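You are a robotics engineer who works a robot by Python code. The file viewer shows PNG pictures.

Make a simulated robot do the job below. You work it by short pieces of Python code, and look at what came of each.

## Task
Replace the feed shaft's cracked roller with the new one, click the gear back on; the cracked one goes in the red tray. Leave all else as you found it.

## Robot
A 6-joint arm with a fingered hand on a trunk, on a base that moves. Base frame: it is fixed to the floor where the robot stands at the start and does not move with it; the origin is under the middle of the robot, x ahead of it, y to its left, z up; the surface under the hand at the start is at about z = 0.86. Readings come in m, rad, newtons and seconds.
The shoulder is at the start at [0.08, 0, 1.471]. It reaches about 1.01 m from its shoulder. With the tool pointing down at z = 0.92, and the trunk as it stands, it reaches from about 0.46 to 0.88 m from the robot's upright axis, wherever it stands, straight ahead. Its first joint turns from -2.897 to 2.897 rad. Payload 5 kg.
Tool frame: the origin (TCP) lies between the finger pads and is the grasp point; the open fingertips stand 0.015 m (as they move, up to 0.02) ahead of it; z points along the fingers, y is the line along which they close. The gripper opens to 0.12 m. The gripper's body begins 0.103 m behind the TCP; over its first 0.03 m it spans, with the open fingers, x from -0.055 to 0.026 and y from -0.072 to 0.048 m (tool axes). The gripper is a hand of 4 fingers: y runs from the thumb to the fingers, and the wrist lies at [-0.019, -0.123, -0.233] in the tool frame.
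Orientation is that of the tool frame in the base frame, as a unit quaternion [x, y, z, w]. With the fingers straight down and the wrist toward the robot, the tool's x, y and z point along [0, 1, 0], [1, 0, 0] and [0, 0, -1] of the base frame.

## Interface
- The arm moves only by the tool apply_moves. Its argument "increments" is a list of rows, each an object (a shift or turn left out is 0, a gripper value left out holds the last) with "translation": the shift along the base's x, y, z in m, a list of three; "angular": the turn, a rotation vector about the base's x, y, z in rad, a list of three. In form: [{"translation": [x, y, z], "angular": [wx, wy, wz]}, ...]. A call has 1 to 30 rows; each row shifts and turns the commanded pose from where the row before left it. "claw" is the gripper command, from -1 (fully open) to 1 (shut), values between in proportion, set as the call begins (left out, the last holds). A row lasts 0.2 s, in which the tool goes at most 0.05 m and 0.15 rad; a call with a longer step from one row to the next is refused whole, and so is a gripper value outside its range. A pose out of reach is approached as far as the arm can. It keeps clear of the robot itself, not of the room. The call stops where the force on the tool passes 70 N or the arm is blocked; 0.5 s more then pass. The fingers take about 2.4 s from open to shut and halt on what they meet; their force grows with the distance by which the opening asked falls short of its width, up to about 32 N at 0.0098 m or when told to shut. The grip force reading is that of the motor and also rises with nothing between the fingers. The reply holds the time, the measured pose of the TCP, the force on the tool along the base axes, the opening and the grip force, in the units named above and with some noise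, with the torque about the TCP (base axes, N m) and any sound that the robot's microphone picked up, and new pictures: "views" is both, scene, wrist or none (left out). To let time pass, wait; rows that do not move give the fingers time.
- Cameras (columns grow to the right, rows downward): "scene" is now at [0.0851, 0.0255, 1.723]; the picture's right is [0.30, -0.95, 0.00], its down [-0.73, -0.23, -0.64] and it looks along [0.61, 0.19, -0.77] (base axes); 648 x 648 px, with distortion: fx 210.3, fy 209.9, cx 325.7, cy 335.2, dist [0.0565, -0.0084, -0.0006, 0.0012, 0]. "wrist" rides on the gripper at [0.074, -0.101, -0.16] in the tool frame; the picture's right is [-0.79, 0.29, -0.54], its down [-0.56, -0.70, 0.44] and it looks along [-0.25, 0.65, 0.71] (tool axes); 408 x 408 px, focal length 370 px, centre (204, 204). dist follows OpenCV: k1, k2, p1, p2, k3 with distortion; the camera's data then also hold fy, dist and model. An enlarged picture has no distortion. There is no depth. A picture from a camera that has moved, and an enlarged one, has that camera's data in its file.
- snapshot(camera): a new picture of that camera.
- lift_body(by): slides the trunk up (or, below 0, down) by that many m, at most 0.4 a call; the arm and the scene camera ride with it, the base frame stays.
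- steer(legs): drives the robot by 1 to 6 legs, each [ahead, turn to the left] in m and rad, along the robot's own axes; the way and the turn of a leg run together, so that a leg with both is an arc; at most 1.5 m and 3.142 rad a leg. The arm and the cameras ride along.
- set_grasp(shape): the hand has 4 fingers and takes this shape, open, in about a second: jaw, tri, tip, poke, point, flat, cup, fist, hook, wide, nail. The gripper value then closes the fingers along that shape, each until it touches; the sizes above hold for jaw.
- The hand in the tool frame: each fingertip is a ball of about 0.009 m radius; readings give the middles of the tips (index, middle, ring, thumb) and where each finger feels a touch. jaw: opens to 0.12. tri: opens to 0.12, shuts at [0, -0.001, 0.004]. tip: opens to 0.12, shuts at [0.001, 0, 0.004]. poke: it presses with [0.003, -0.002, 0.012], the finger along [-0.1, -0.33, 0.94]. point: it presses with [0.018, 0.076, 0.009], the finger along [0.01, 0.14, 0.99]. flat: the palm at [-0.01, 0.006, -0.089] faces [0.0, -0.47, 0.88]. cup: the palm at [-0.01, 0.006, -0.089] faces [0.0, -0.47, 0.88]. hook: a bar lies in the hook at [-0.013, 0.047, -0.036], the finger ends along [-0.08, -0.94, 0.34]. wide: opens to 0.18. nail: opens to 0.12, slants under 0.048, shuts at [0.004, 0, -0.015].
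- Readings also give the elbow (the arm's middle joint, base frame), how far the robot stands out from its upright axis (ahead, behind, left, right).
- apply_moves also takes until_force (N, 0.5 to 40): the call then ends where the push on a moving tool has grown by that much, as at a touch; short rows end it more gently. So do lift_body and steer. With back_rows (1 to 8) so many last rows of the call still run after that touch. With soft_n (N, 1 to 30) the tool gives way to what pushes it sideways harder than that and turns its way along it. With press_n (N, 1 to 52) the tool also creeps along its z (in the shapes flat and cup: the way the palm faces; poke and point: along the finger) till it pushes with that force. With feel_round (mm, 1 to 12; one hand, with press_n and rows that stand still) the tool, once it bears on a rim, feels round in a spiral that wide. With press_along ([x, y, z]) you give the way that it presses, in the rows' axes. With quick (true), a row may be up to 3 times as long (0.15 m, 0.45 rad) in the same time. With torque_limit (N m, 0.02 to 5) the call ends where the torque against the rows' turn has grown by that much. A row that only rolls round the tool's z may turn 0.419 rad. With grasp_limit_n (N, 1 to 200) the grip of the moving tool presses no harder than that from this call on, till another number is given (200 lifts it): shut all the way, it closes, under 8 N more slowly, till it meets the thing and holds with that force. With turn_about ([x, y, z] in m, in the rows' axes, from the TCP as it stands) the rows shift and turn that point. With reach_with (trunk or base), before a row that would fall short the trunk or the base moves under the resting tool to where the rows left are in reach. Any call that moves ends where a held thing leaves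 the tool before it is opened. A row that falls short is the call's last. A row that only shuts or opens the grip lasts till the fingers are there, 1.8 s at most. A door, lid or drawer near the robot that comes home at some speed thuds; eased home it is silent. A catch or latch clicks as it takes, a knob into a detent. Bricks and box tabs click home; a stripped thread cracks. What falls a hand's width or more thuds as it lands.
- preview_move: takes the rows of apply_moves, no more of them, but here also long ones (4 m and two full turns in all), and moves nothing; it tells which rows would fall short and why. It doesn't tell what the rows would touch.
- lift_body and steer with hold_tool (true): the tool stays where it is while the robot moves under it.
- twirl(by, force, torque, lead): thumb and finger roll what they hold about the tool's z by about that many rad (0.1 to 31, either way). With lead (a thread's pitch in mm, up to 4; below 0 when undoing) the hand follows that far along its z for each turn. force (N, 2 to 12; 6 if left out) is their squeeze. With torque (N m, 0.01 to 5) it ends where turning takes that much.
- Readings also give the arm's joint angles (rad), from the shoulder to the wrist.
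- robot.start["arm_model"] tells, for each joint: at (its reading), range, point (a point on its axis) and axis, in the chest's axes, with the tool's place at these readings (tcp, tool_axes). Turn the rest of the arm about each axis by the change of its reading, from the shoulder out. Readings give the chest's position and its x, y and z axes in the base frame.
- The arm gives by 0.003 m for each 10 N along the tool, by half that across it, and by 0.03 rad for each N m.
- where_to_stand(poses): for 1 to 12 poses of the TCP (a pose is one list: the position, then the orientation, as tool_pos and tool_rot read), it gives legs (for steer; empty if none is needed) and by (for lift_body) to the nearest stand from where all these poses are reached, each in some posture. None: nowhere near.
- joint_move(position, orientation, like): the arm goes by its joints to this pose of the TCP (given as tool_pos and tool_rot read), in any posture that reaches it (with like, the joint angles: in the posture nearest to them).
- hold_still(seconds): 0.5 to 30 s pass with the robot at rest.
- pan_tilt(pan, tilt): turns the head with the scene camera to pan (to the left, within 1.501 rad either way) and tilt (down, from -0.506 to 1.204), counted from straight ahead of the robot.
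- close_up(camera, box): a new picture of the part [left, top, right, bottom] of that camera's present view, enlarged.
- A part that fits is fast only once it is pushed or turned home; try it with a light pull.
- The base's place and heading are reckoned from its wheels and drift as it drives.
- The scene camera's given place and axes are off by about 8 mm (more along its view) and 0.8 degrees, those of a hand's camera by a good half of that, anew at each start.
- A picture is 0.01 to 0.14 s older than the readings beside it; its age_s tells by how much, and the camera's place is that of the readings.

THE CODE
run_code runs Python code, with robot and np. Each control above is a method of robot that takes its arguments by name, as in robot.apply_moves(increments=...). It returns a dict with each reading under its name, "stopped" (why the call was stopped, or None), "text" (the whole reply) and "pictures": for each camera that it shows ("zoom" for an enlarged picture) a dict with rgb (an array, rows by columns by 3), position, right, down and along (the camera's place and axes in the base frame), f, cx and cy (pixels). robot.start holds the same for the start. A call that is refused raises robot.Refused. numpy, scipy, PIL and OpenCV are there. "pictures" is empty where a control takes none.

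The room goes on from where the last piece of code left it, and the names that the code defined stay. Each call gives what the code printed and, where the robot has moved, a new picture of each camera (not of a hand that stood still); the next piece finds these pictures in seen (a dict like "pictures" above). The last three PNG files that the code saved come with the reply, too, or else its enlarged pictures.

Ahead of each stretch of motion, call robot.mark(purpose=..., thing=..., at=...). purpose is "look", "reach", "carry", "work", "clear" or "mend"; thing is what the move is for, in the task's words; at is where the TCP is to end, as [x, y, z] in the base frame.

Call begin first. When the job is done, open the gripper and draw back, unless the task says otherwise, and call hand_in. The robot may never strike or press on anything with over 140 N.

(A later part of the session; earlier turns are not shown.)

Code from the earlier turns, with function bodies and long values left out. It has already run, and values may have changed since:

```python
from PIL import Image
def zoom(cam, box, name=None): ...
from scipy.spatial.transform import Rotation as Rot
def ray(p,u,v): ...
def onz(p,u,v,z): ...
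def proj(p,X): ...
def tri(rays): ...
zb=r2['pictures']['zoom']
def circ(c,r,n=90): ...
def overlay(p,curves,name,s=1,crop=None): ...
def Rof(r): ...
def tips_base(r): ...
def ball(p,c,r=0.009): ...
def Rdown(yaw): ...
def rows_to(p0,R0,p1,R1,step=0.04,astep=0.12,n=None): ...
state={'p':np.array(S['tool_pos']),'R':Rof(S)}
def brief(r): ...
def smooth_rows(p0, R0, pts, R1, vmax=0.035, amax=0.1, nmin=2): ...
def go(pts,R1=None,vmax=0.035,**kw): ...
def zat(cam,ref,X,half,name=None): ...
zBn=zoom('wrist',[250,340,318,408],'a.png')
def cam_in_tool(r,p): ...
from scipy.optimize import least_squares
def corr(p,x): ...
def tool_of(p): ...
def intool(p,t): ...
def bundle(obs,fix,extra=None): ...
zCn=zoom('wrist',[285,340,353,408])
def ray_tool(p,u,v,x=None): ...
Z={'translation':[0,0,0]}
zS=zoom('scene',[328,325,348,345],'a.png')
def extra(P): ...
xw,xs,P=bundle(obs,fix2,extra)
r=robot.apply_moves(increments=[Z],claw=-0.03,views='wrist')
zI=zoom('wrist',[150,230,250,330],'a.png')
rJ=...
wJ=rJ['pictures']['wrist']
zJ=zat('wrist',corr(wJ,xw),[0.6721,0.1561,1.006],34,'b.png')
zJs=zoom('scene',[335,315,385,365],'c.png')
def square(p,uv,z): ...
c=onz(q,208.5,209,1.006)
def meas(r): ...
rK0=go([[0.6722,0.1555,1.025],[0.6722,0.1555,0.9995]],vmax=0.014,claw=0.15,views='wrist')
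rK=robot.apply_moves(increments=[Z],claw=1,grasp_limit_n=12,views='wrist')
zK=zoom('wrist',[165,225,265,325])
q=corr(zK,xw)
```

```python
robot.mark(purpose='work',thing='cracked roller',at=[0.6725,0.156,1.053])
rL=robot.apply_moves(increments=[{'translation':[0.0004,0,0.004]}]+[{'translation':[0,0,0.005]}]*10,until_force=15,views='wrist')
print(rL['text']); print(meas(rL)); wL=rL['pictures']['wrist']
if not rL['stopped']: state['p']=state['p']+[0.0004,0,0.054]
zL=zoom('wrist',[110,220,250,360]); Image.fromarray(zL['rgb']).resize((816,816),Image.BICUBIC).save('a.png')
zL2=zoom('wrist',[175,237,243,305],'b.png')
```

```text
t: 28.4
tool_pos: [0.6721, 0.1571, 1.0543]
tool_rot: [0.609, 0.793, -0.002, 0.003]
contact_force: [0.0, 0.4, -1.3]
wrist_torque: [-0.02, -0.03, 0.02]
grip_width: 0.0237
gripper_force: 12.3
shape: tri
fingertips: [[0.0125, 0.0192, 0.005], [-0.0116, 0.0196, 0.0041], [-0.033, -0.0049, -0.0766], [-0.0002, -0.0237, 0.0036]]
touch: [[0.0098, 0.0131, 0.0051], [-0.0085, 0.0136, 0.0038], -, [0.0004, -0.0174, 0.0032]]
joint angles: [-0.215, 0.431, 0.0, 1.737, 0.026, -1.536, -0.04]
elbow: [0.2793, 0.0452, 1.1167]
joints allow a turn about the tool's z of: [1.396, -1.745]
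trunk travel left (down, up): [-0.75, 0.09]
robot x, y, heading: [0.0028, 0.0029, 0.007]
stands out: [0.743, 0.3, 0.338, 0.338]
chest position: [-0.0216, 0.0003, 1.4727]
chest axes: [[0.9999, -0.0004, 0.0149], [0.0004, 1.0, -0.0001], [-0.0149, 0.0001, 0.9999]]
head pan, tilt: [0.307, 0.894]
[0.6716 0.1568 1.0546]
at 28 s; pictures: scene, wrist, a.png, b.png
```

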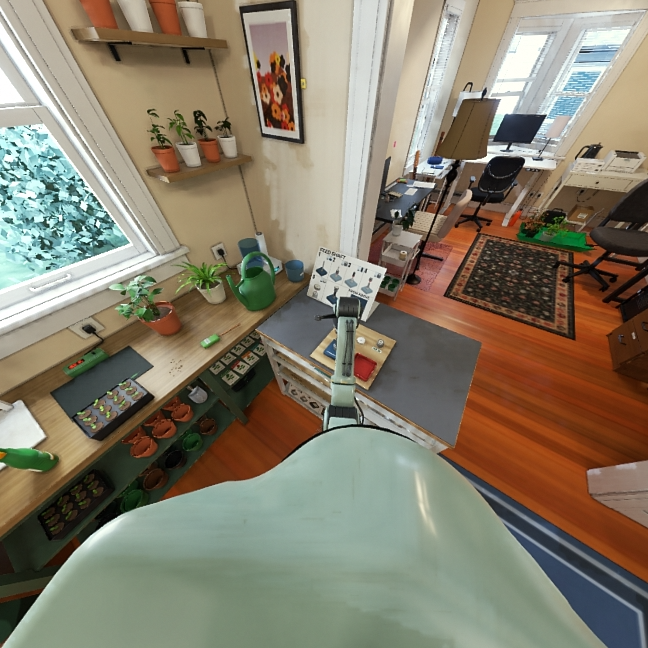

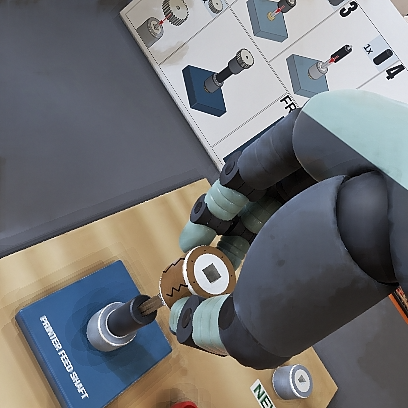

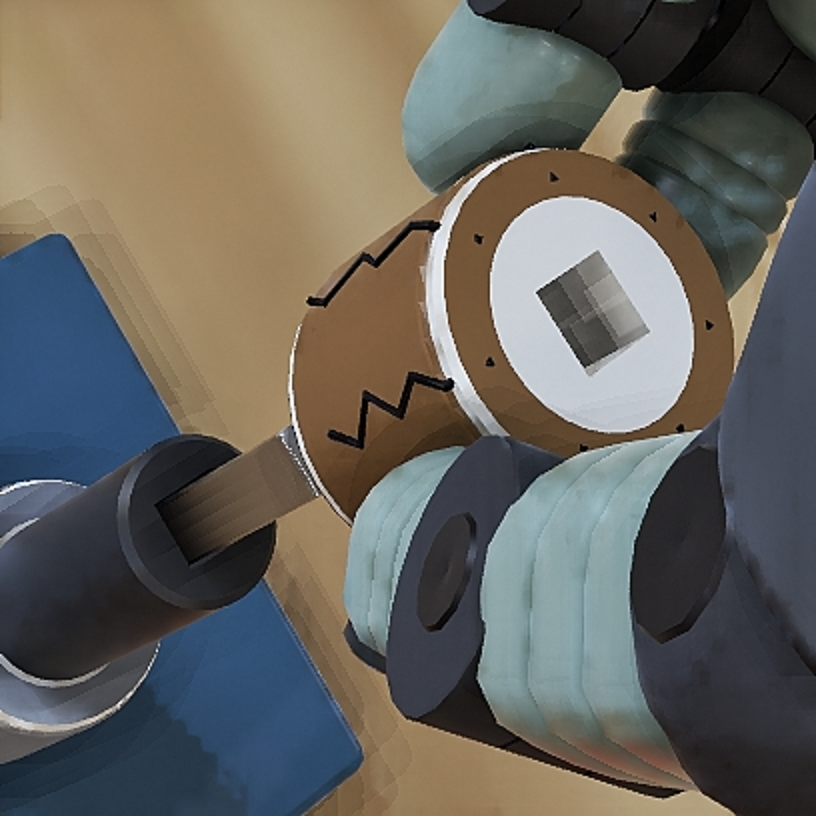

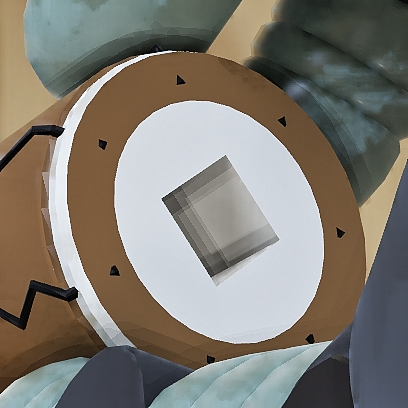

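```python
robot.mark(purpose='carry',thing='cracked roller',at=[0.618,0.022,0.90])
rM=go([[0.666,0.14,1.058],[0.645,0.09,1.04],[0.625,0.04,0.99],[0.618,0.022,0.945],[0.618,0.022,0.910]],views='wrist')
rN=robot.apply_moves(increments=[{'translation':[0,0,-0.0025]}]*8,until_force=2.5,views='both')
print(rN['text']); print(meas(rN))
zNs=zoom('scene',[322,322,362,362],'a.png')
zN=zoom('wrist',[90,190,300,400],'b.png')
```

```text
t 30.7 pos [0.6164, 0.021, 0.9098] rv [-0.24  0.08 14.95] F [-1.4, -0.7, -0.1] T [-0.02, -0.03, -0.01] w 0.0234 gf 12.1 stop None
t: 32.4
tool_pos: [0.6166, 0.0233, 0.9003]
tool_rot: [0.609, 0.793, -0.002, 0.001]
contact_force: [-0.3, 0.4, -0.5]
wrist_torque: [0.0, 0.0, -0.01]
grip_width: 0.0238
gripper_force: 12.4
shape: tri
fingertips: [[0.0125, 0.0192, 0.005], [-0.0116, 0.0196, 0.0041], [-0.033, -0.0049, -0.0766], [-0.0002, -0.0237, 0.0036]]
touch: [[0.0089, 0.0131, 0.0041], [-0.0093, 0.0142, 0.0041], -, [-0.0005, -0.0171, 0.0028]]
joint angles: [0.061, 0.159, 0.0, 1.669, 0.199, -1.227, -0.332]
elbow: [0.1825, -0.0076, 1.0736]
joints allow a turn about the tool's z of: [2.094, -2.793]
trunk travel left (down, up): [-0.75, 0.09]
robot x, y, heading: [0.0028, 0.0029, 0.007]
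stands out: [0.688, 0.3, 0.338, 0.338]
chest position: [-0.0217, 0.0003, 1.4727]
chest axes: [[0.9999, -0.0003, 0.015], [0.0003, 1.0, 0.0], [-0.015, 0.0, 0.9999]]
head pan, tilt: [0.307, 0.894]
stopped in row 6: the force on the tool changed by as much as was asked; the commanded pose now lies on the row's line, as far along as the tool got
[0.6164 0.0228 0.901 ]
at 32 s; pictures: scene, wrist, a.png, b.png
```

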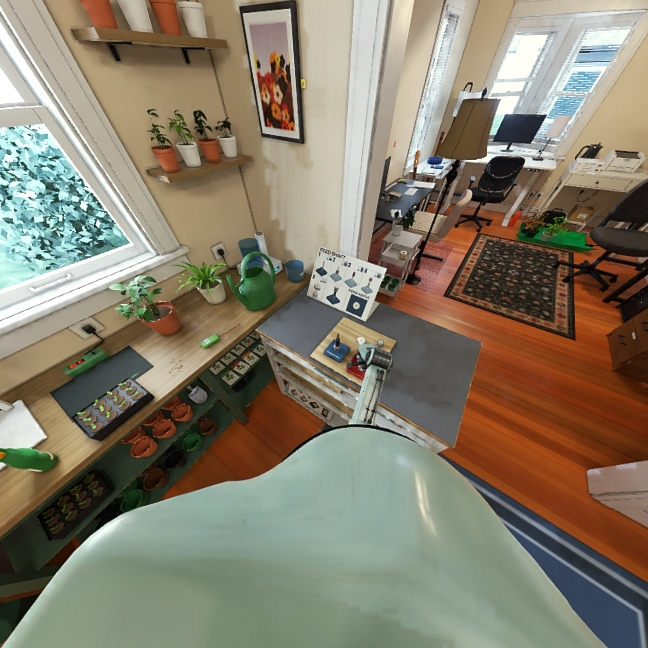

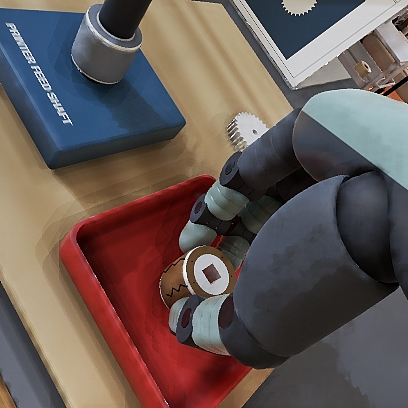

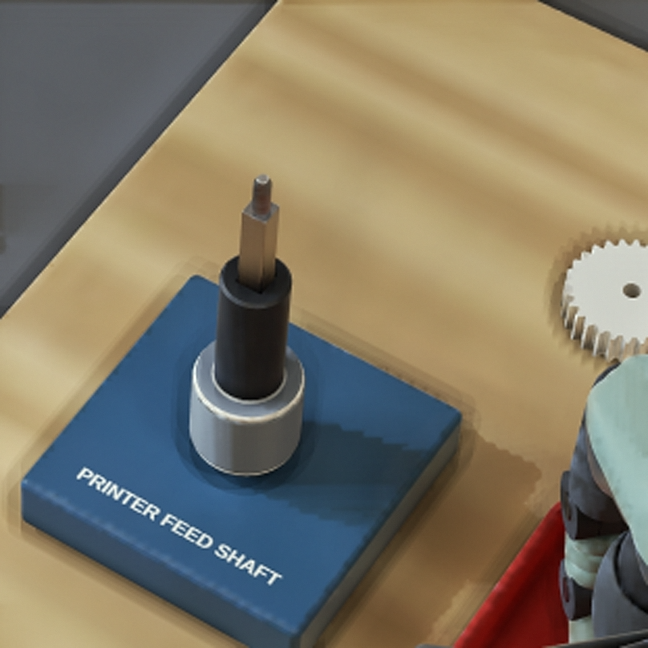

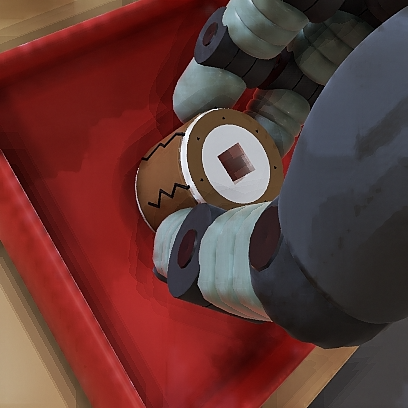

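```python
robot.mark(purpose='clear',thing='cracked roller',at=[0.618,0.022,0.94])
r=robot.apply_moves(increments=[Z],claw=0.1); brief(r)
state['p']=np.array([0.6166,0.0228,0.9005])
robot.mark(purpose='reach',thing='new roller',at=[0.7795,-0.0415,0.935])
rO=go([[0.617,0.0228,0.932],[0.635,0.016,0.952],[0.70,-0.01,0.958],[0.762,-0.035,0.95],[0.7795,-0.0415,0.936]],views='both')
wO=rO['pictures']['wrist']; print(meas(rO))
zO=zat('wrist',corr(wO,xw),[0.779,-0.0415,0.903],34); q=corr(zO,xw)
overlay(q,[circ([0.779,-0.0415,0.903],0.016),circ([0.779,-0.0415,0.903],0.0111)],'a.png',2)
```

```text
t 34.0 pos [0.6167, 0.0233, 0.9006] rv [-0.24 -0.08 14.95] F [0.6, -0.2, 0.2] T [0.01, 0.0, -0.01] w 0.0531 gf 0.1 stop None
t 36.2 pos [0.7806, -0.0401, 0.9365] rv [-0.16  0.16 14.95] F [0.0, 0.1, 0.3] T [0.0, 0.02, 0.0] w 0.053 gf 0.1 stop None
[ 0.7806 -0.0401  0.9366]
at 36 s; pictures: scene, wrist, a.png
```

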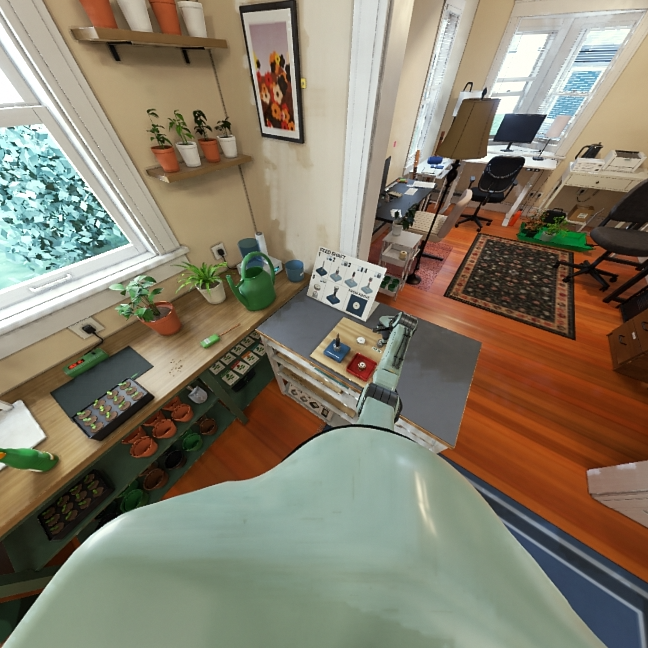

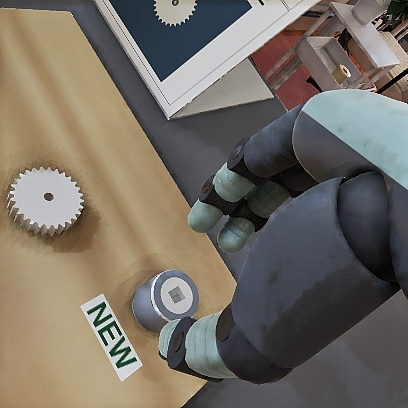

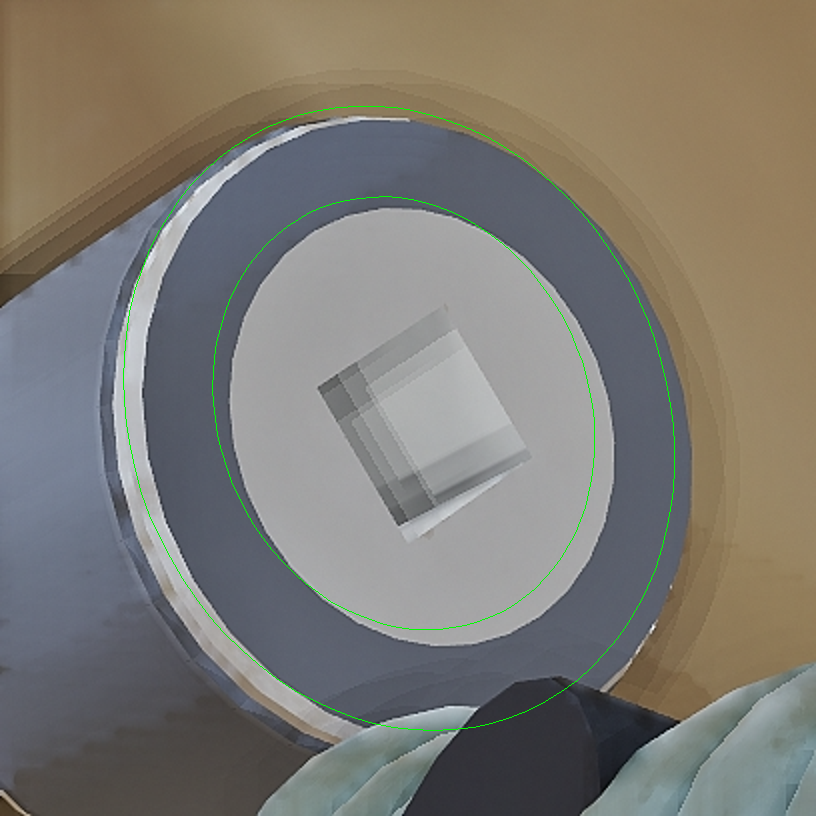

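```python
cN,aN=square(corr(zO,xw),np.array([(317,388),(446,304),(533,458),(409,543)])/2-.5,0.903)
robot.mark(purpose='reach',thing='new roller',at=[0.7795,-0.0422,0.897])
state['p']=meas(rO)
tgt=np.array([cN[0]+0.0008,cN[1]+0.0002,0.897])
rP0=go([tgt+[0,0,0.02],tgt],vmax=0.014,views='wrist'); print(meas(rP0))
rP=robot.apply_moves(increments=[Z],claw=1,grasp_limit_n=14,views='wrist'); print(rP['text']); print(meas(rP))
wP=rP['pictures']['wrist']
zP=zoom('wrist',[175,237,243,305],'a.png')
zP2=zoom('wrist',[110,220,250,360]); Image.fromarray(zP2['rgb']).resize((816,816),Image.BICUBIC).save('b.png')
```

```text
centre [ 0.7792 -0.0427  0.903 ] sides [9.2402 9.0219 8.9636 8.9542] angles [-16.7 -18.2 -17.2 -16.4] mean -17.11
t 37.4 pos [0.7782, -0.0431, 0.8957] rv [-0.24  0.08 14.95] F [0.5, -0.2, 0.1] T [0.0, 0.01, -0.03] w 0.053 gf 0.1 stop None
[ 0.779  -0.0441  0.8964]
t: 38.9
tool_pos: [0.7782, -0.043, 0.8959]
tool_rot: [0.609, 0.793, -0.002, 0.003]
contact_force: [0.4, -0.1, 0.2]
mean force: [0.15, 0.27, -0.07]
wrist_torque: [0.02, 0.0, 0.0]
grip_width: 0.0258
gripper_force: 10.3
shape: tri
fingertips: [[0.0109, 0.0187, 0.0044], [-0.0112, 0.0184, 0.0045], [-0.0326, -0.0082, -0.0663], [0.0002, -0.0274, 0.0029]]
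touch: [[0.0082, 0.0118, 0.0046], [-0.0078, 0.0119, 0.0055], -, [-0.0006, -0.0175, 0.0031]]
joint angles: [0.152, 0.627, 0.0, 0.918, 0.288, -0.974, -0.506]
elbow: [0.3483, -0.0374, 1.1623]
joints allow a turn about the tool's z of: [1.571, -0.698]
trunk travel left (down, up): [-0.75, 0.09]
robot x, y, heading: [0.0028, 0.0029, 0.007]
stands out: [0.849, 0.3, 0.338, 0.338]
chest position: [-0.0226, 0.0001, 1.4743]
chest axes: [[0.9999, -0.0003, 0.0148], [0.0003, 1.0, 0.0], [-0.0148, 0.0, 0.9999]]
head pan, tilt: [0.307, 0.894]
[ 0.7789 -0.044   0.8966]
at 39 s; pictures: scene, wrist, a.png, b.png
```

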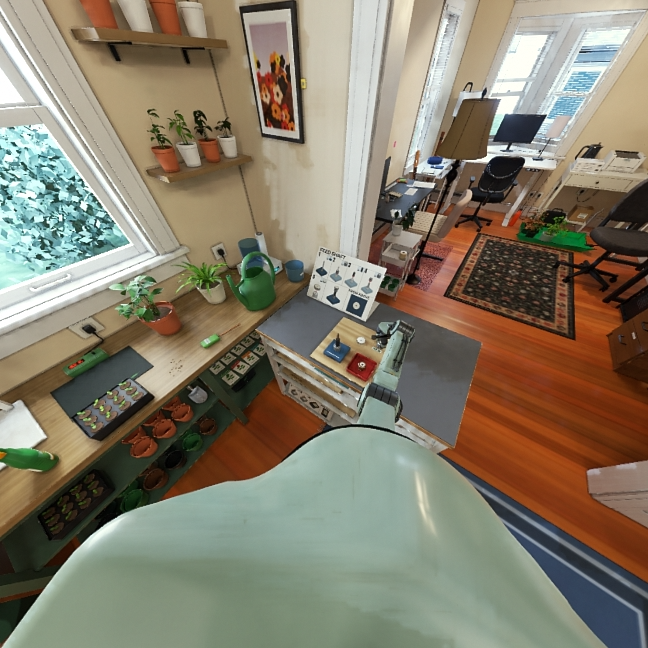

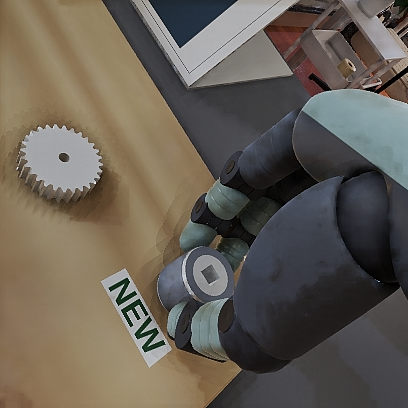

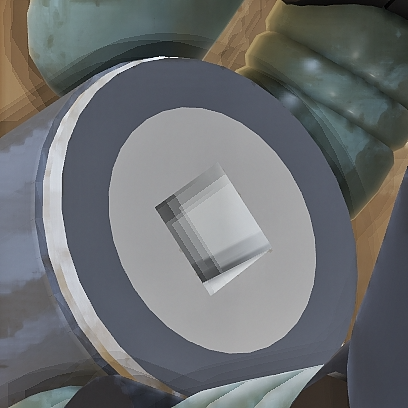

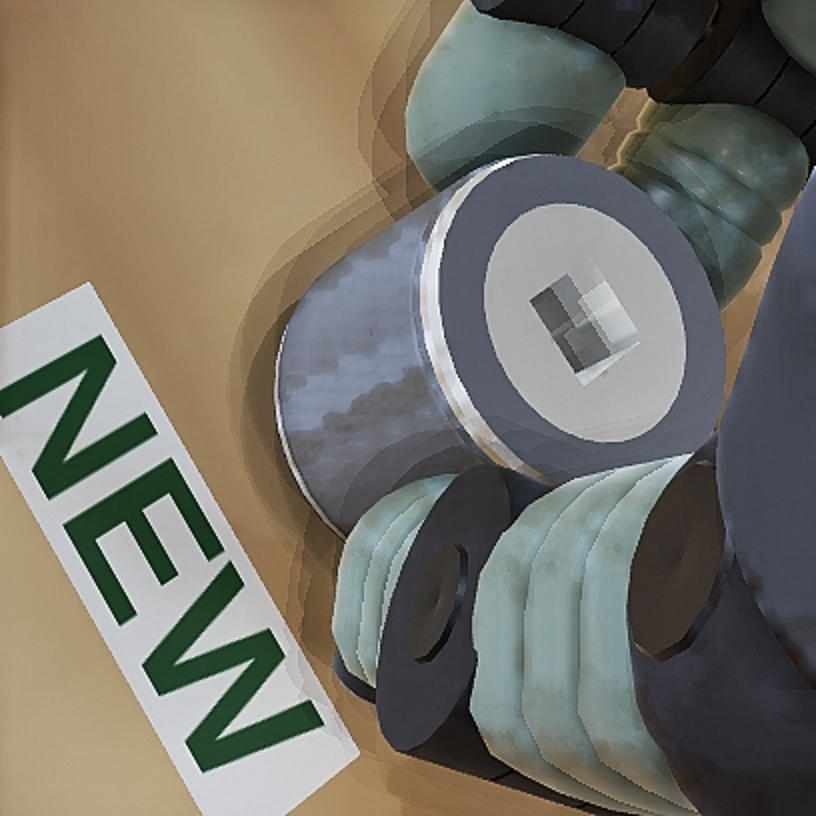

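```python
robot.mark(purpose='carry',thing='new roller',at=[0.6725,0.1565,1.05])
state['p']=meas(rP)
p0=state['p']
rQ=go([p0+[0,0,0.03],[0.768,-0.022,0.985],[0.735,0.04,1.045],[0.695,0.115,1.064],[0.676,0.15,1.062],[0.673,0.1565,1.052]],views='wrist')
wQ=rQ['pictures']['wrist']; print(meas(rQ), rQ['fingertips'], rQ['touch'])
zQ=zoom('wrist',[110,220,250,360]); Image.fromarray(zQ['rgb']).resize((816,816),Image.BICUBIC).save('a.png')
zQ2=zoom('wrist',[175,237,243,305],'b.png')
zQ3=zoom('wrist',[112,270,180,338]); Image.fromarray(zQ3['rgb']).resize((816,816),Image.BICUBIC).save('c.png')
```

```text
t 42.0 pos [0.674, 0.158, 1.0504] rv [-0.41 -0.08 14.79] F [0.8, -1.1, -0.7] T [-0.03, 0.0, 0.0] w 0.0211 gf 13.4 stop None
[0.6739 0.1583 1.0503] [[0.0128, 0.0181, 0.0056], [-0.0107, 0.0198, 0.0031], [-0.0327, -0.0052, -0.0783], [0.0006, -0.024, 0.004]] [[0.0093, 0.013, 0.0058], [-0.0088, 0.0133, 0.0036], None, [-0.0002, -0.0171, 0.0042]]
at 42 s; pictures: scene, wrist, a.png, b.png, c.png
```

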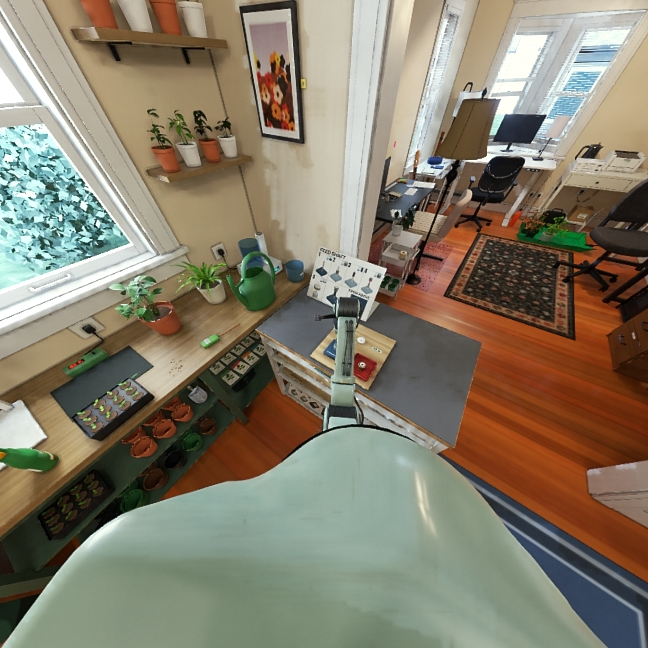

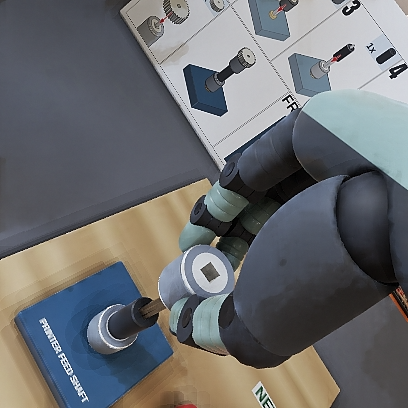

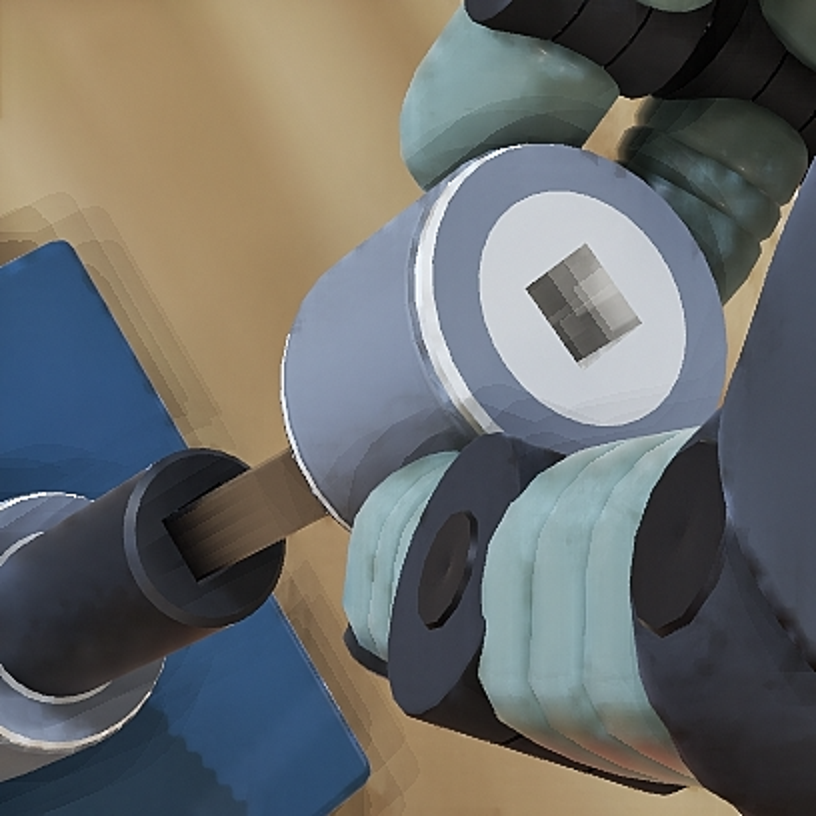

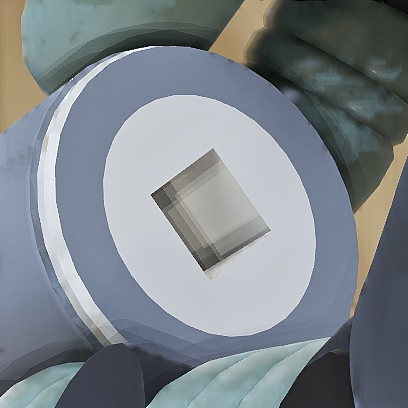

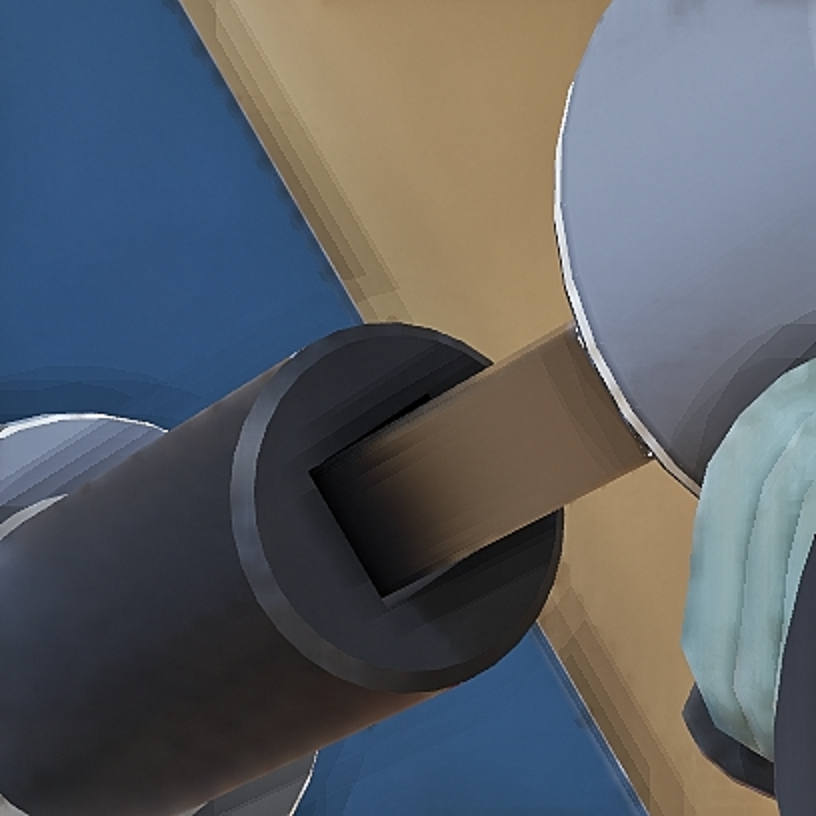

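```python
from scipy import ndimage as ndi
def edge_pts(p,cen,r,sign,win=10,n=120,angs=None,chan=None):
    g=p['rgb'].astype(float); g=g.mean(2) if chan is None else g@np.array(chan); g=ndi.gaussian_filter(g,0.8)
    C=circ(cen,r,n+1)[:-1]; uv=proj(p,C); c=proj(p,cen); out=[]
    for k,a in enumerate(uv):
        if angs is not None and not angs(360*k/n): continue
        d=(a-c)/np.linalg.norm(a-c); s=np.arange(-win,win,0.25); pts=a+np.outer(s,d)
        if pts.min()<2 or pts.max()>g.shape[0]-3: continue
        v=ndi.map_coordinates(g,[pts[:,1]-.5,pts[:,0]-.5],order=1); gr=sign*np.gradient(v); i=gr.argmax()
        if 1<i<len(s)-2: out.append(pts[i])
    return np.array(out)
def fit_circle(p,pts,c0,r=None,z=None,tilt=False):
    O=p['position']; D=np.array([ray(p,u,v)[1] for u,v in pts])
    def un(x):
        c=np.array([x[0],x[1],x[2] if z is None else z]); rr=r if z is None else x[2]
        nn=np.array([x[3],x[4],1.]) if tilt else np.array([0,0,1.]); return c,rr,nn/np.linalg.norm(nn)
    def res(x):
        c,rr,nn=un(x); X=O+D*(((c-O)@nn)/(D@nn))[:,None]; return (np.linalg.norm(X-c,axis=1)-rr)*1000
    x0=[c0[0],c0[1],c0[2] if z is None else r]+([0,0] if tilt else [])
    s=least_squares(res,x0,loss='soft_l1',f_scale=0.05,x_scale=[1e-3]*3+([1e-2]*2 if tilt else [])); return (*un(s.x),np.median(np.abs(s.fun)))
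def disc(p,u,v,z,r,fixz=False,tilt=False,sign=-1,**kw):
    q=corr(p,xw); c=onz(q,u,v,z); rr=r
    for win in (12,5):
        pts=edge_pts(q,c,rr,sign,win,**kw); c,rr,nn,e=fit_circle(q,pts,c,rr,z if fixz else None,tilt and win==5)
    t,R=tool_of(p); print('c',c,'r',round(rr,5),'n',nn,'err',round(e,3),'in tool mm',np.round(R.T@(c-t)*1000,2),len(pts)); return c,rr,nn
print('J'); cJ,rw,_=disc(zJ,207.5,210,1.006,0.0111,fixz=True); disc(zJ,207.5,210,1.006,rw,tilt=True)
print('K'); disc(zK,189,197,1.006,rw); disc(zK,189,197,1.006,rw,tilt=True)
print('L'); cL,_,_=disc(zL2,219,222,1.06,rw); disc(zL2,219,222,1.06,rw,tilt=True)
print('O'); disc(zO,211,213,0.903,rw)
print('P'); disc(zP,212,230,0.903,rw); disc(zP,212,230,0.903,rw,tilt=True)
print('Q'); cQ,_,_=disc(zQ2,210,215,1.056,rw); disc(zQ2,210,215,1.056,rw,tilt=True)
square(corr(zL2,xw),[(161.5,198),(226,155),(280,239),(216,286)],cL[2])
square(corr(zQ2,xw),[(151,194),(213.5,148.5),(271,231),(209,279)],cQ[2])
for nm,p_,uv in (('L',zL,np.array([(156,503),(191,567)])/2),('Q',zQ,np.array([(163,521),(199,584)])/2),('Q3',zQ3,np.array([(309,470),(387,606)])/2)):
    A=np.array([onz(corr(p_,xw),u,v,0.977) for u,v in uv]); e=A[1]-A[0]; nrm=np.array([-e[1],e[0],0])/np.linalg.norm(e)
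    print(nm,A.mean(0)+nrm*0.0045,np.linalg.norm(e),np.degrees(np.arctan2(e[1],e[0]))+90)
```

```text
J
c [0.6721 0.1554 1.006 ] r 0.01122 n [0. 0. 1.] err 0.015 in tool mm [ 2.12 -0.89 38.79] 120
c [0.6722 0.1554 1.006 ] r 0.01122 n [-0.      0.0001  1.    ] err 0.015 in tool mm [ 2.12 -0.89 38.8 ] 120
K
c [0.6717 0.1553 1.0058] r 0.01122 n [0. 0. 1.] err 0.024 in tool mm [-0.93 -1.27 -5.9 ] 117
c [0.6717 0.1553 1.0058] r 0.01122 n [-0.0002 -0.0006  1.    ] err 0.023 in tool mm [-0.93 -1.27 -5.9 ] 117
L
c [0.6697 0.155  1.0612] r 0.01122 n [0. 0. 1.] err 0.039 in tool mm [-1.   -1.65 -6.29] 120
c [0.67   0.1549 1.0608] r 0.01122 n [-0.0011  0.0131  0.9999] err 0.015 in tool mm [-1.17 -1.4  -5.92] 120
O
c [ 0.7793 -0.0428  0.9028] r 0.01122 n [0. 0. 1.] err 0.014 in tool mm [-2.31 -1.69 33.98] 120
P
c [ 0.778  -0.0467  0.9024] r 0.01122 n [0. 0. 1.] err 0.066 in tool mm [-1.15 -2.02 -5.14] 120
c [ 0.7769 -0.0462  0.9039] r 0.01122 n [ 0.0185 -0.0138  0.9997] err 0.018 in tool mm [-0.46 -2.98 -6.6 ] 120
Q
c [0.6722 0.1584 1.0566] r 0.01122 n [0. 0. 1.] err 0.105 in tool mm [ 0.11 -1.66 -6.32] 120
c [0.6723 0.1584 1.0565] r 0.01122 n [0.0111 0.0346 0.9993] err 0.016 in tool mm [ 0.1  -1.61 -6.26] 120
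centre [0.6697 0.1551 1.0612] sides [8.9592 8.9349 9.1118 8.9634] angles [-16.3 -15.1 -16.1 -16. ] mean -15.89
centre [0.6722 0.1585 1.0566] sides [8.8704 9.013  8.9603 8.9305] angles [-14.2 -12.1 -14.7 -12.7] mean -13.43
L [0.6713 0.1557 0.977 ] 0.008535362350931055 -17.99681037583396
Q [0.671  0.1569 0.977 ] 0.008311193035148774 -16.710873302339806
Q3 [0.6709 0.157  0.977 ] 0.008721784261234588 -16.60975631909851
at 42 s; pictures: none, as the robot has not moved
```

```python
def spacer(p,name=None,z=0.976):
    q=corr(p,xw); c=np.array([0.6716,0.156,z]); rr=0.0098
    # inner edge of the chamfer on the near side, silhouette on the far sides
    return q
q=corr(zQ3,xw)
ptsI=np.array([(294,366),(268,415),(256,480),(260,545),(284,600),(325,643),(385,670),(445,673),(500,652),(545,605),(562,540),(490,362),(440,331),(385,323),(335,335)])/2
cS,rS,_,e=fit_circle(q,ptsI,[0.6716,0.156,0.976],0.01,0.976); print(cS,rS,e)
for win in (4,3):
    pts=np.vstack([edge_pts(q,cS,rS,+1,win,angs=lambda a:(95<a<250) or a>310 or a<85)])
    cS,rS,_,e=fit_circle(q,pts,cS,rS,0.976); print(cS,rS,e,len(pts))
def sq(c,h,ang):
    a=np.radians(ang+45+90*np.arange(5)); return np.array(c)+h*np.sqrt(2)*np.stack([np.cos(a),np.sin(a),0*a],1)
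cQ,_,nQ=disc(zQ2,210,215,1.056,rw,tilt=True)
def tcirc(c,r,n):
    Rr=Rot.align_vectors([n],[[0,0,1]])[0].as_matrix(); return c+circ([0,0,0],r)@Rr.T
overlay(q,[circ(cS,rS),sq(cS,0.004,-16.6),sq(cS+[0,0,0.030],0.004,-16.6),tcirc(cQ-nQ*0.030,0.016,nQ),tcirc(cQ-nQ*0.029,0.017,nQ)],'a.png',2)
qL=corr(zL,xw); cSL=np.array([0.6718,0.1555,0.976]); 
for win in (4,3,2):
    pts=edge_pts(qL,cSL,rS,+1,win,angs=lambda a:(95<a<250) or a>310 or a<85)
    cSL,rSL,_,e=fit_circle(qL,pts,cSL,rS,0.976); print('L',cSL,rSL,e,len(pts))
```

```text
[0.6716 0.1566 0.976 ] 0.009915193109744229 0.10241625273761483
[0.6716 0.1565 0.976 ] 0.009837982794187676 0.09186631563620241 81
[0.6715 0.1564 0.976 ] 0.009806617063384843 0.07467316262761703 80
c [0.6723 0.1584 1.0565] r 0.01122 n [0.0111 0.0346 0.9993] err 0.016 in tool mm [ 0.1  -1.61 -6.26] 120
L [0.6719 0.1555 0.976 ] 0.009789345720820977 0.14746382005430791 81
L [0.6719 0.1555 0.976 ] 0.009776506785596563 0.09973620963288875 78
L [0.6719 0.1554 0.976 ] 0.009781506228430159 0.056322268551289856 64
at 42 s; pictures: a.png
```

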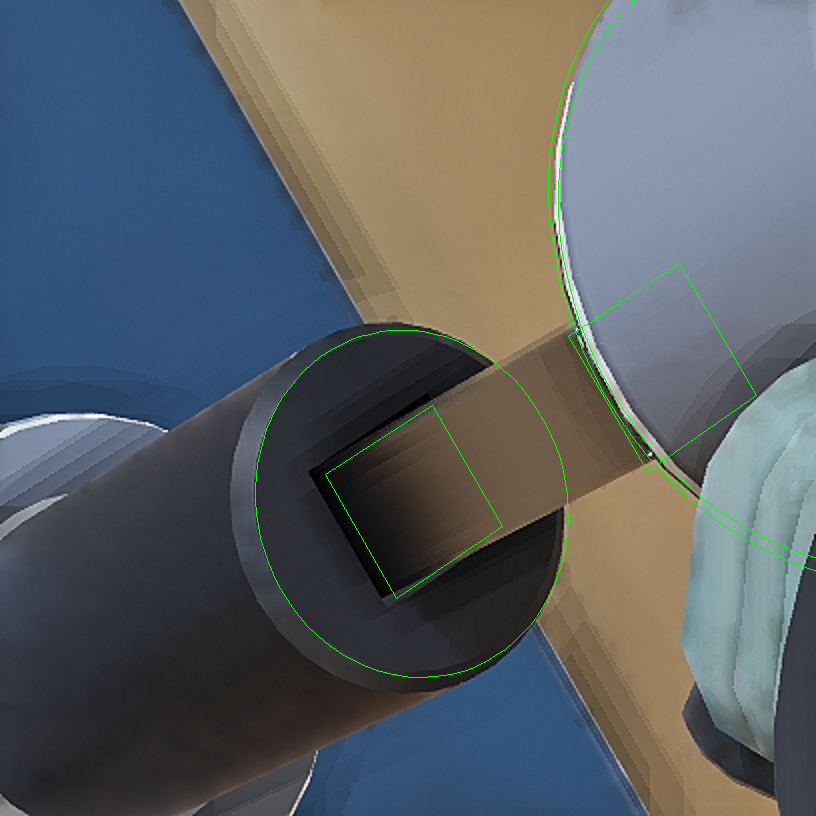

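```python
def square_t(p,uv,c,n):
    Q=[]
    for u,v in uv:
        o,d=ray(p,u,v); Q.append(o+d*((c-o)@n)/(d@n))
    Q=np.array(Q); E=np.roll(Q,-1,0)-Q; a=np.degrees(np.arctan2(E[:,1],E[:,0])); m=np.degrees(np.angle(np.exp(4j*np.radians(a)).sum()))/4
    print(np.linalg.norm(E,axis=1)*1000,np.round((a+45)%90-45,1),m); return m
aQ=square_t(corr(zQ2,xw),[(151,194),(213.5,148.5),(271,231),(209,279)],cQ,nQ)
w=np.array([nQ[1],-nQ[0],np.radians(-16.7-aQ)]); print(w)
tQ,RQ=tool_of(wQ); bot=cQ-0.03*nQ
newbot=np.array([0.6718,0.1567,1.012])
newt=newbot+Rot.from_rotvec(w).apply(tQ-bot); d=newt-tQ; print(d)
rows=[{'translation':[d[0]/2,d[1]/2,-0.002],'angular':list(w/2)}]*2+[{'translation':[0,0,(d[2]+0.004)/3]}]*3
robot.mark(purpose='carry',thing='new roller',at=[0.672,0.156,1.0])
rR=robot.apply_moves(increments=rows,until_force=4,views='wrist'); brief(rR); wR=rR['pictures']['wrist']; print(meas(rR))
zR2=zoom('wrist',[175,237,243,305],'b.png')
zR3=zoom('wrist',[118,268,186,336])
cR,_,nR=disc(zR2,210,215,1.042,rw,tilt=True)
def spacer(p,c0=[0.6716,0.156,0.976]):
    q=corr(p,xw); c=np.array(c0)
    for win in (14,8,4,3):
        pts=edge_pts(q,c,0.0098,+1,win,angs=lambda a:(95<a<250))
        c,r_,_,e=fit_circle(q,pts,c,0.0098,0.976)
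    print('spacer',c,r_,e,len(pts)); return c
q=corr(zR3,xw); cS=np.array([cR[0],cR[1],0.976])
overlay(q,[circ(cS,0.0098),sq(cS,0.004,-16.6),sq(cS+[0,0,0.020],0.004,-16.6),tcirc(cR-nR*0.030,0.016,nR)],'a.png',2)
```

```text
[8.9003 8.9883 8.9694 8.9076] [-14.2 -13.9 -14.8 -14.3] -14.28895248154159
[ 0.0346 -0.0111 -0.0421]
[-0.0004 -0.0016 -0.0145]
t 43.4 pos [0.6724, 0.1567, 1.0364] rv [ 1.7  -0.73 12.5 ] F [-0.6, 0.3, 0.3] T [0.0, -0.02, -0.01] w 0.0211 gf 14.4 stop None
[0.6725 0.1561 1.0369]
c [0.6709 0.1551 1.0437] r 0.01122 n [ 0.0066 -0.0021  1.    ] err 0.02 in tool mm [ 0.14 -1.65 -6.32] 120
at 43 s; pictures: scene, wrist, b.png, a.png
```

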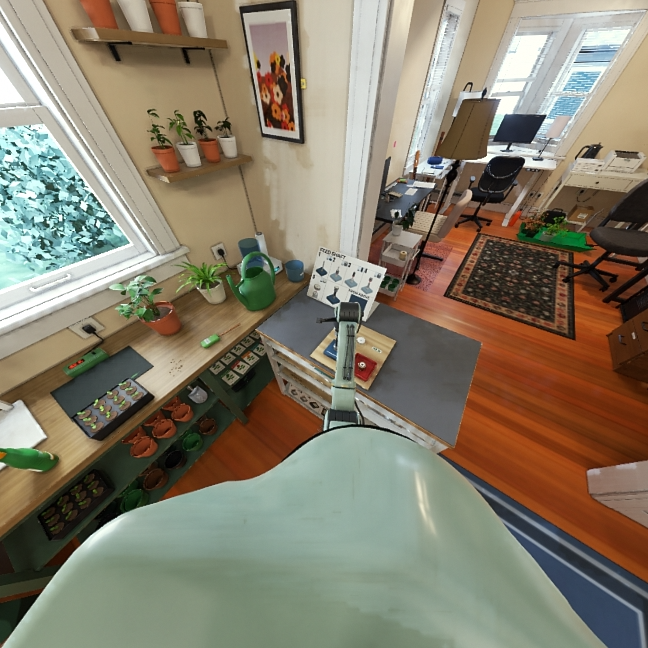

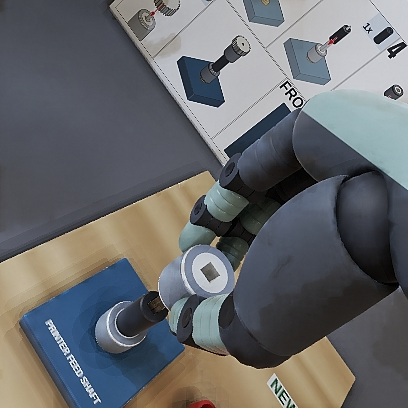

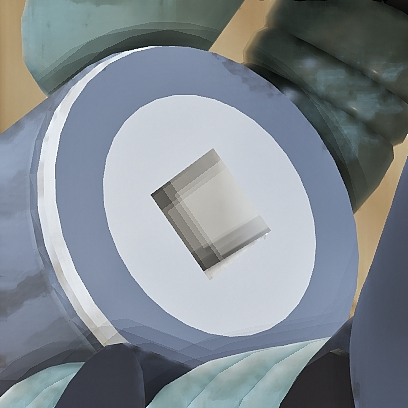

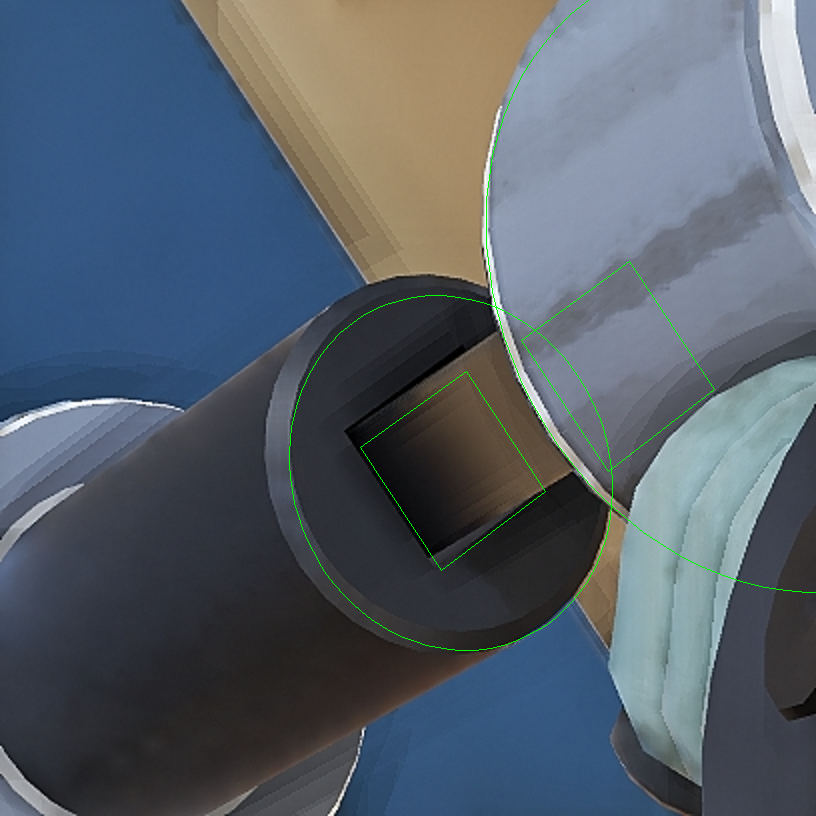

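```python
q=corr(zR3,xw)
pts=np.array([(322,322),(297,375),(290,440),(300,505),(330,563),(375,607),(430,630),(490,629),(550,605),(595,555),(470,287),(420,279),(365,290)])/2
cS,r_,_,e=fit_circle(q,pts,[0.671,0.156,0.976],0.0098,0.976); print(cS,r_,e)
d=cS-(cR-nR*0.03); print(d)
dx,dy=np.clip(d[:2],-0.0012,0.0012)
robot.mark(purpose='work',thing='new roller',at=[0.673,0.157,0.999])
rows=[{'translation':[dx,dy,-0.002]},{'translation':[0,0,-0.003]},{'translation':[0,0,-0.003]}]+[{'translation':[0,0,-0.004]}]*9
rT=robot.apply_moves(increments=rows,until_force=6,views='wrist'); print(rT['text']); wT=rT['pictures']['wrist']; print(meas(rT))
zT=zoom('wrist',[110,220,250,360]); Image.fromarray(zT['rgb']).resize((816,816),Image.BICUBIC).save('a.png')
zT2=zoom('wrist',[175,237,243,305],'b.png')
cT,_,nT=disc(zT2,210,215,meas(rT)[2]+0.0063,rw,tilt=True)
```

```text
[0.6717 0.1557 0.976 ] 0.009881315664355163 0.08910048983376724
[ 0.0009  0.0005 -0.0377]
t: 46.5
tool_pos: [0.6747, 0.1566, 0.9999]
tool_rot: [0.626, 0.78, 0.015, -0.005]
contact_force: [0.3, 2.0, 0.5]
wrist_torque: [0.03, -0.02, -0.01]
grip_width: 0.0213
gripper_force: 14.0
shape: tri
fingertips: [[0.0117, 0.0192, 0.0063], [-0.0107, 0.0198, 0.0031], [-0.0327, -0.0052, -0.0783], [0.0006, -0.024, 0.004]]
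touch: [[0.0085, 0.0129, 0.0053], [-0.0068, 0.0125, 0.0038], -, [0.0011, -0.0167, 0.0038]]
joint angles: [-0.206, 0.368, 0.0, 1.655, 0.033, -1.375, 0.002]
elbow: [0.2574, 0.0399, 1.1046]
joints allow a turn about the tool's z of: [1.745, -2.269]
trunk travel left (down, up): [-0.75, 0.09]
robot x, y, heading: [0.0028, 0.0029, 0.007]
stands out: [0.744, 0.3, 0.338, 0.338]
chest position: [-0.0224, -0.0007, 1.4731]
chest axes: [[0.9999, -0.0003, 0.0153], [0.0003, 1.0, -0.0002], [-0.0153, 0.0002, 0.9999]]
head pan, tilt: [0.307, 0.894]
stopped in row 12: the force on the tool changed by as much as was asked; the commanded pose now lies on the row's line, as far along as the tool got
[0.6747 0.156  0.9998]
c [0.6729 0.1553 1.0061] r 0.01122 n [0.0035 0.0006 1.    ] err 0.019 in tool mm [ 0.56 -1.76 -6.43] 117
at 47 s; pictures: scene, wrist, a.png, b.png
```

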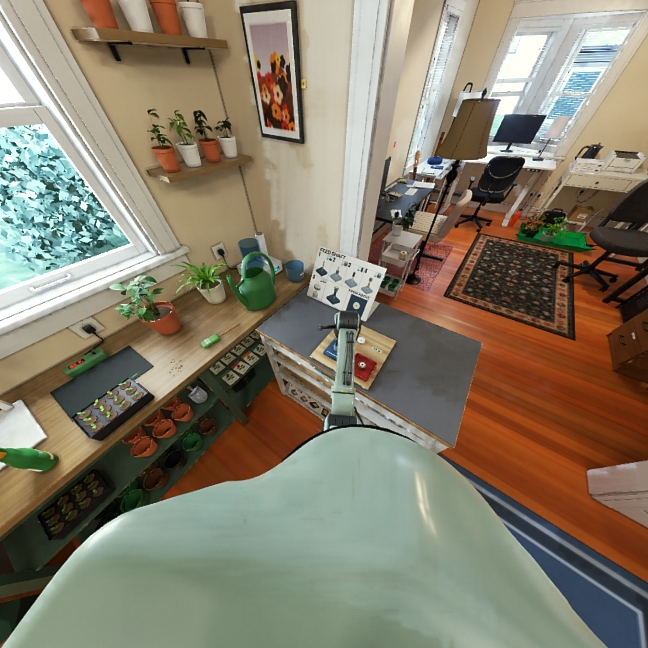

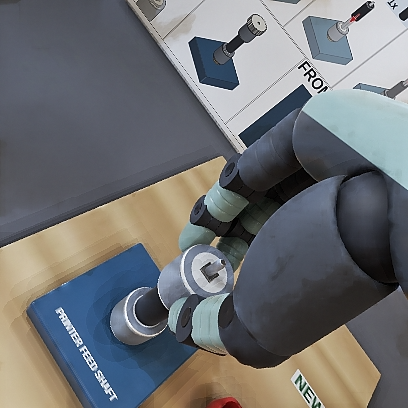

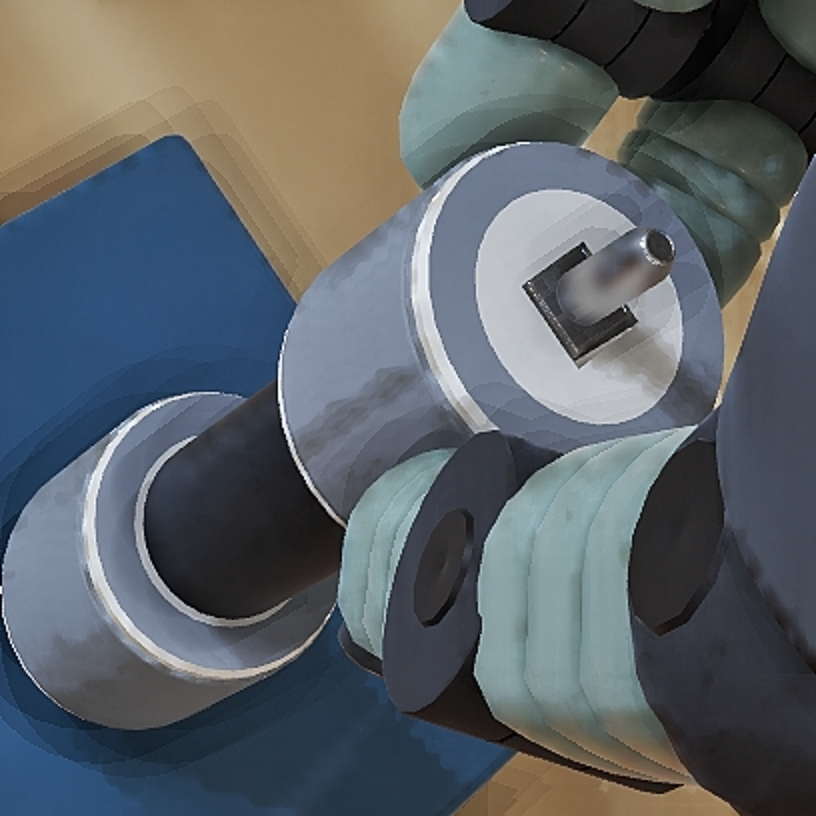

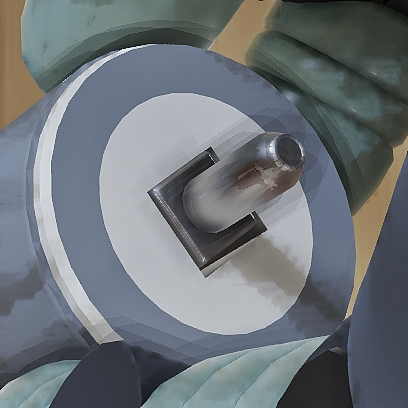

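```python
robot.mark(purpose='clear',thing='new roller',at=[0.674,0.156,1.045])
rU=robot.apply_moves(increments=[Z],claw=-0.03,views='wrist'); brief(rU); wU=rU['pictures']['wrist']
zU=zoom('wrist',[110,220,250,360]); zU2=zoom('wrist',[175,237,243,305]); zU3=zoom('wrist',[105,280,175,350]); zU4=zoom('wrist',[145,240,225,320])
cU,_,nU=disc(zU2,210,215,1.006,rw,tilt=True)
Image.fromarray(zU['rgb']).resize((816,816),Image.BICUBIC).save('a.png')
gp=onz(corr(zI,xw),187.5,204.5,0.8852); print(gp, onz(corr(wO,xw),48.5,197,0.8852), onz(corr(wP,xw),64,157.5,0.8852))
state['p']=meas(rU); state['R']=Rof(rU)
robot.mark(purpose='reach',thing='gear',at=[0.7745,0.0545,0.915])
p0=state['p']
rV=go([p0+[0,0,0.04],[0.69,0.14,1.055],[0.73,0.10,1.045],[0.765,0.064,0.99],[0.7745,0.0545,0.945],[0.7745,0.0545,0.915]],Rdown(15),views='both')
wV=rV['pictures']['wrist']; print(meas(rV))
zV=zat('wrist',corr(wV,xw),gp,48); q=corr(zV,xw)
overlay(q,[circ(gp,0.003),circ(gp,0.021)],'b.png',2)
zVs=zoom('scene',[322,322,362,362],'c.png')
```

```text
t 48.3 pos [0.6751, 0.1561, 0.9997] rv [ 1.62 -0.65 12.5 ] F [0.1, -0.8, 0.3] T [0.03, 0.0, 0.0] w 0.0615 gf 0.1 stop None
c [0.6729 0.1554 1.0062] r 0.01122 n [0.0023 0.0015 1.    ] err 0.018 in tool mm [ 1.27 -1.96 -6.75] 117
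[0.773  0.054  0.8852] [0.7747 0.0553 0.8852] [0.7756 0.0536 0.8852]
t 50.9 pos [0.7723, 0.054, 0.9148] rv [ 0.   -0.16 14.95] F [-0.2, 1.0, 0.3] T [0.02, -0.01, 0.0] w 0.0615 gf 0.0 stop None
[0.7727 0.0539 0.9146]
at 51 s; pictures: scene, wrist, a.png, b.png, c.png
```

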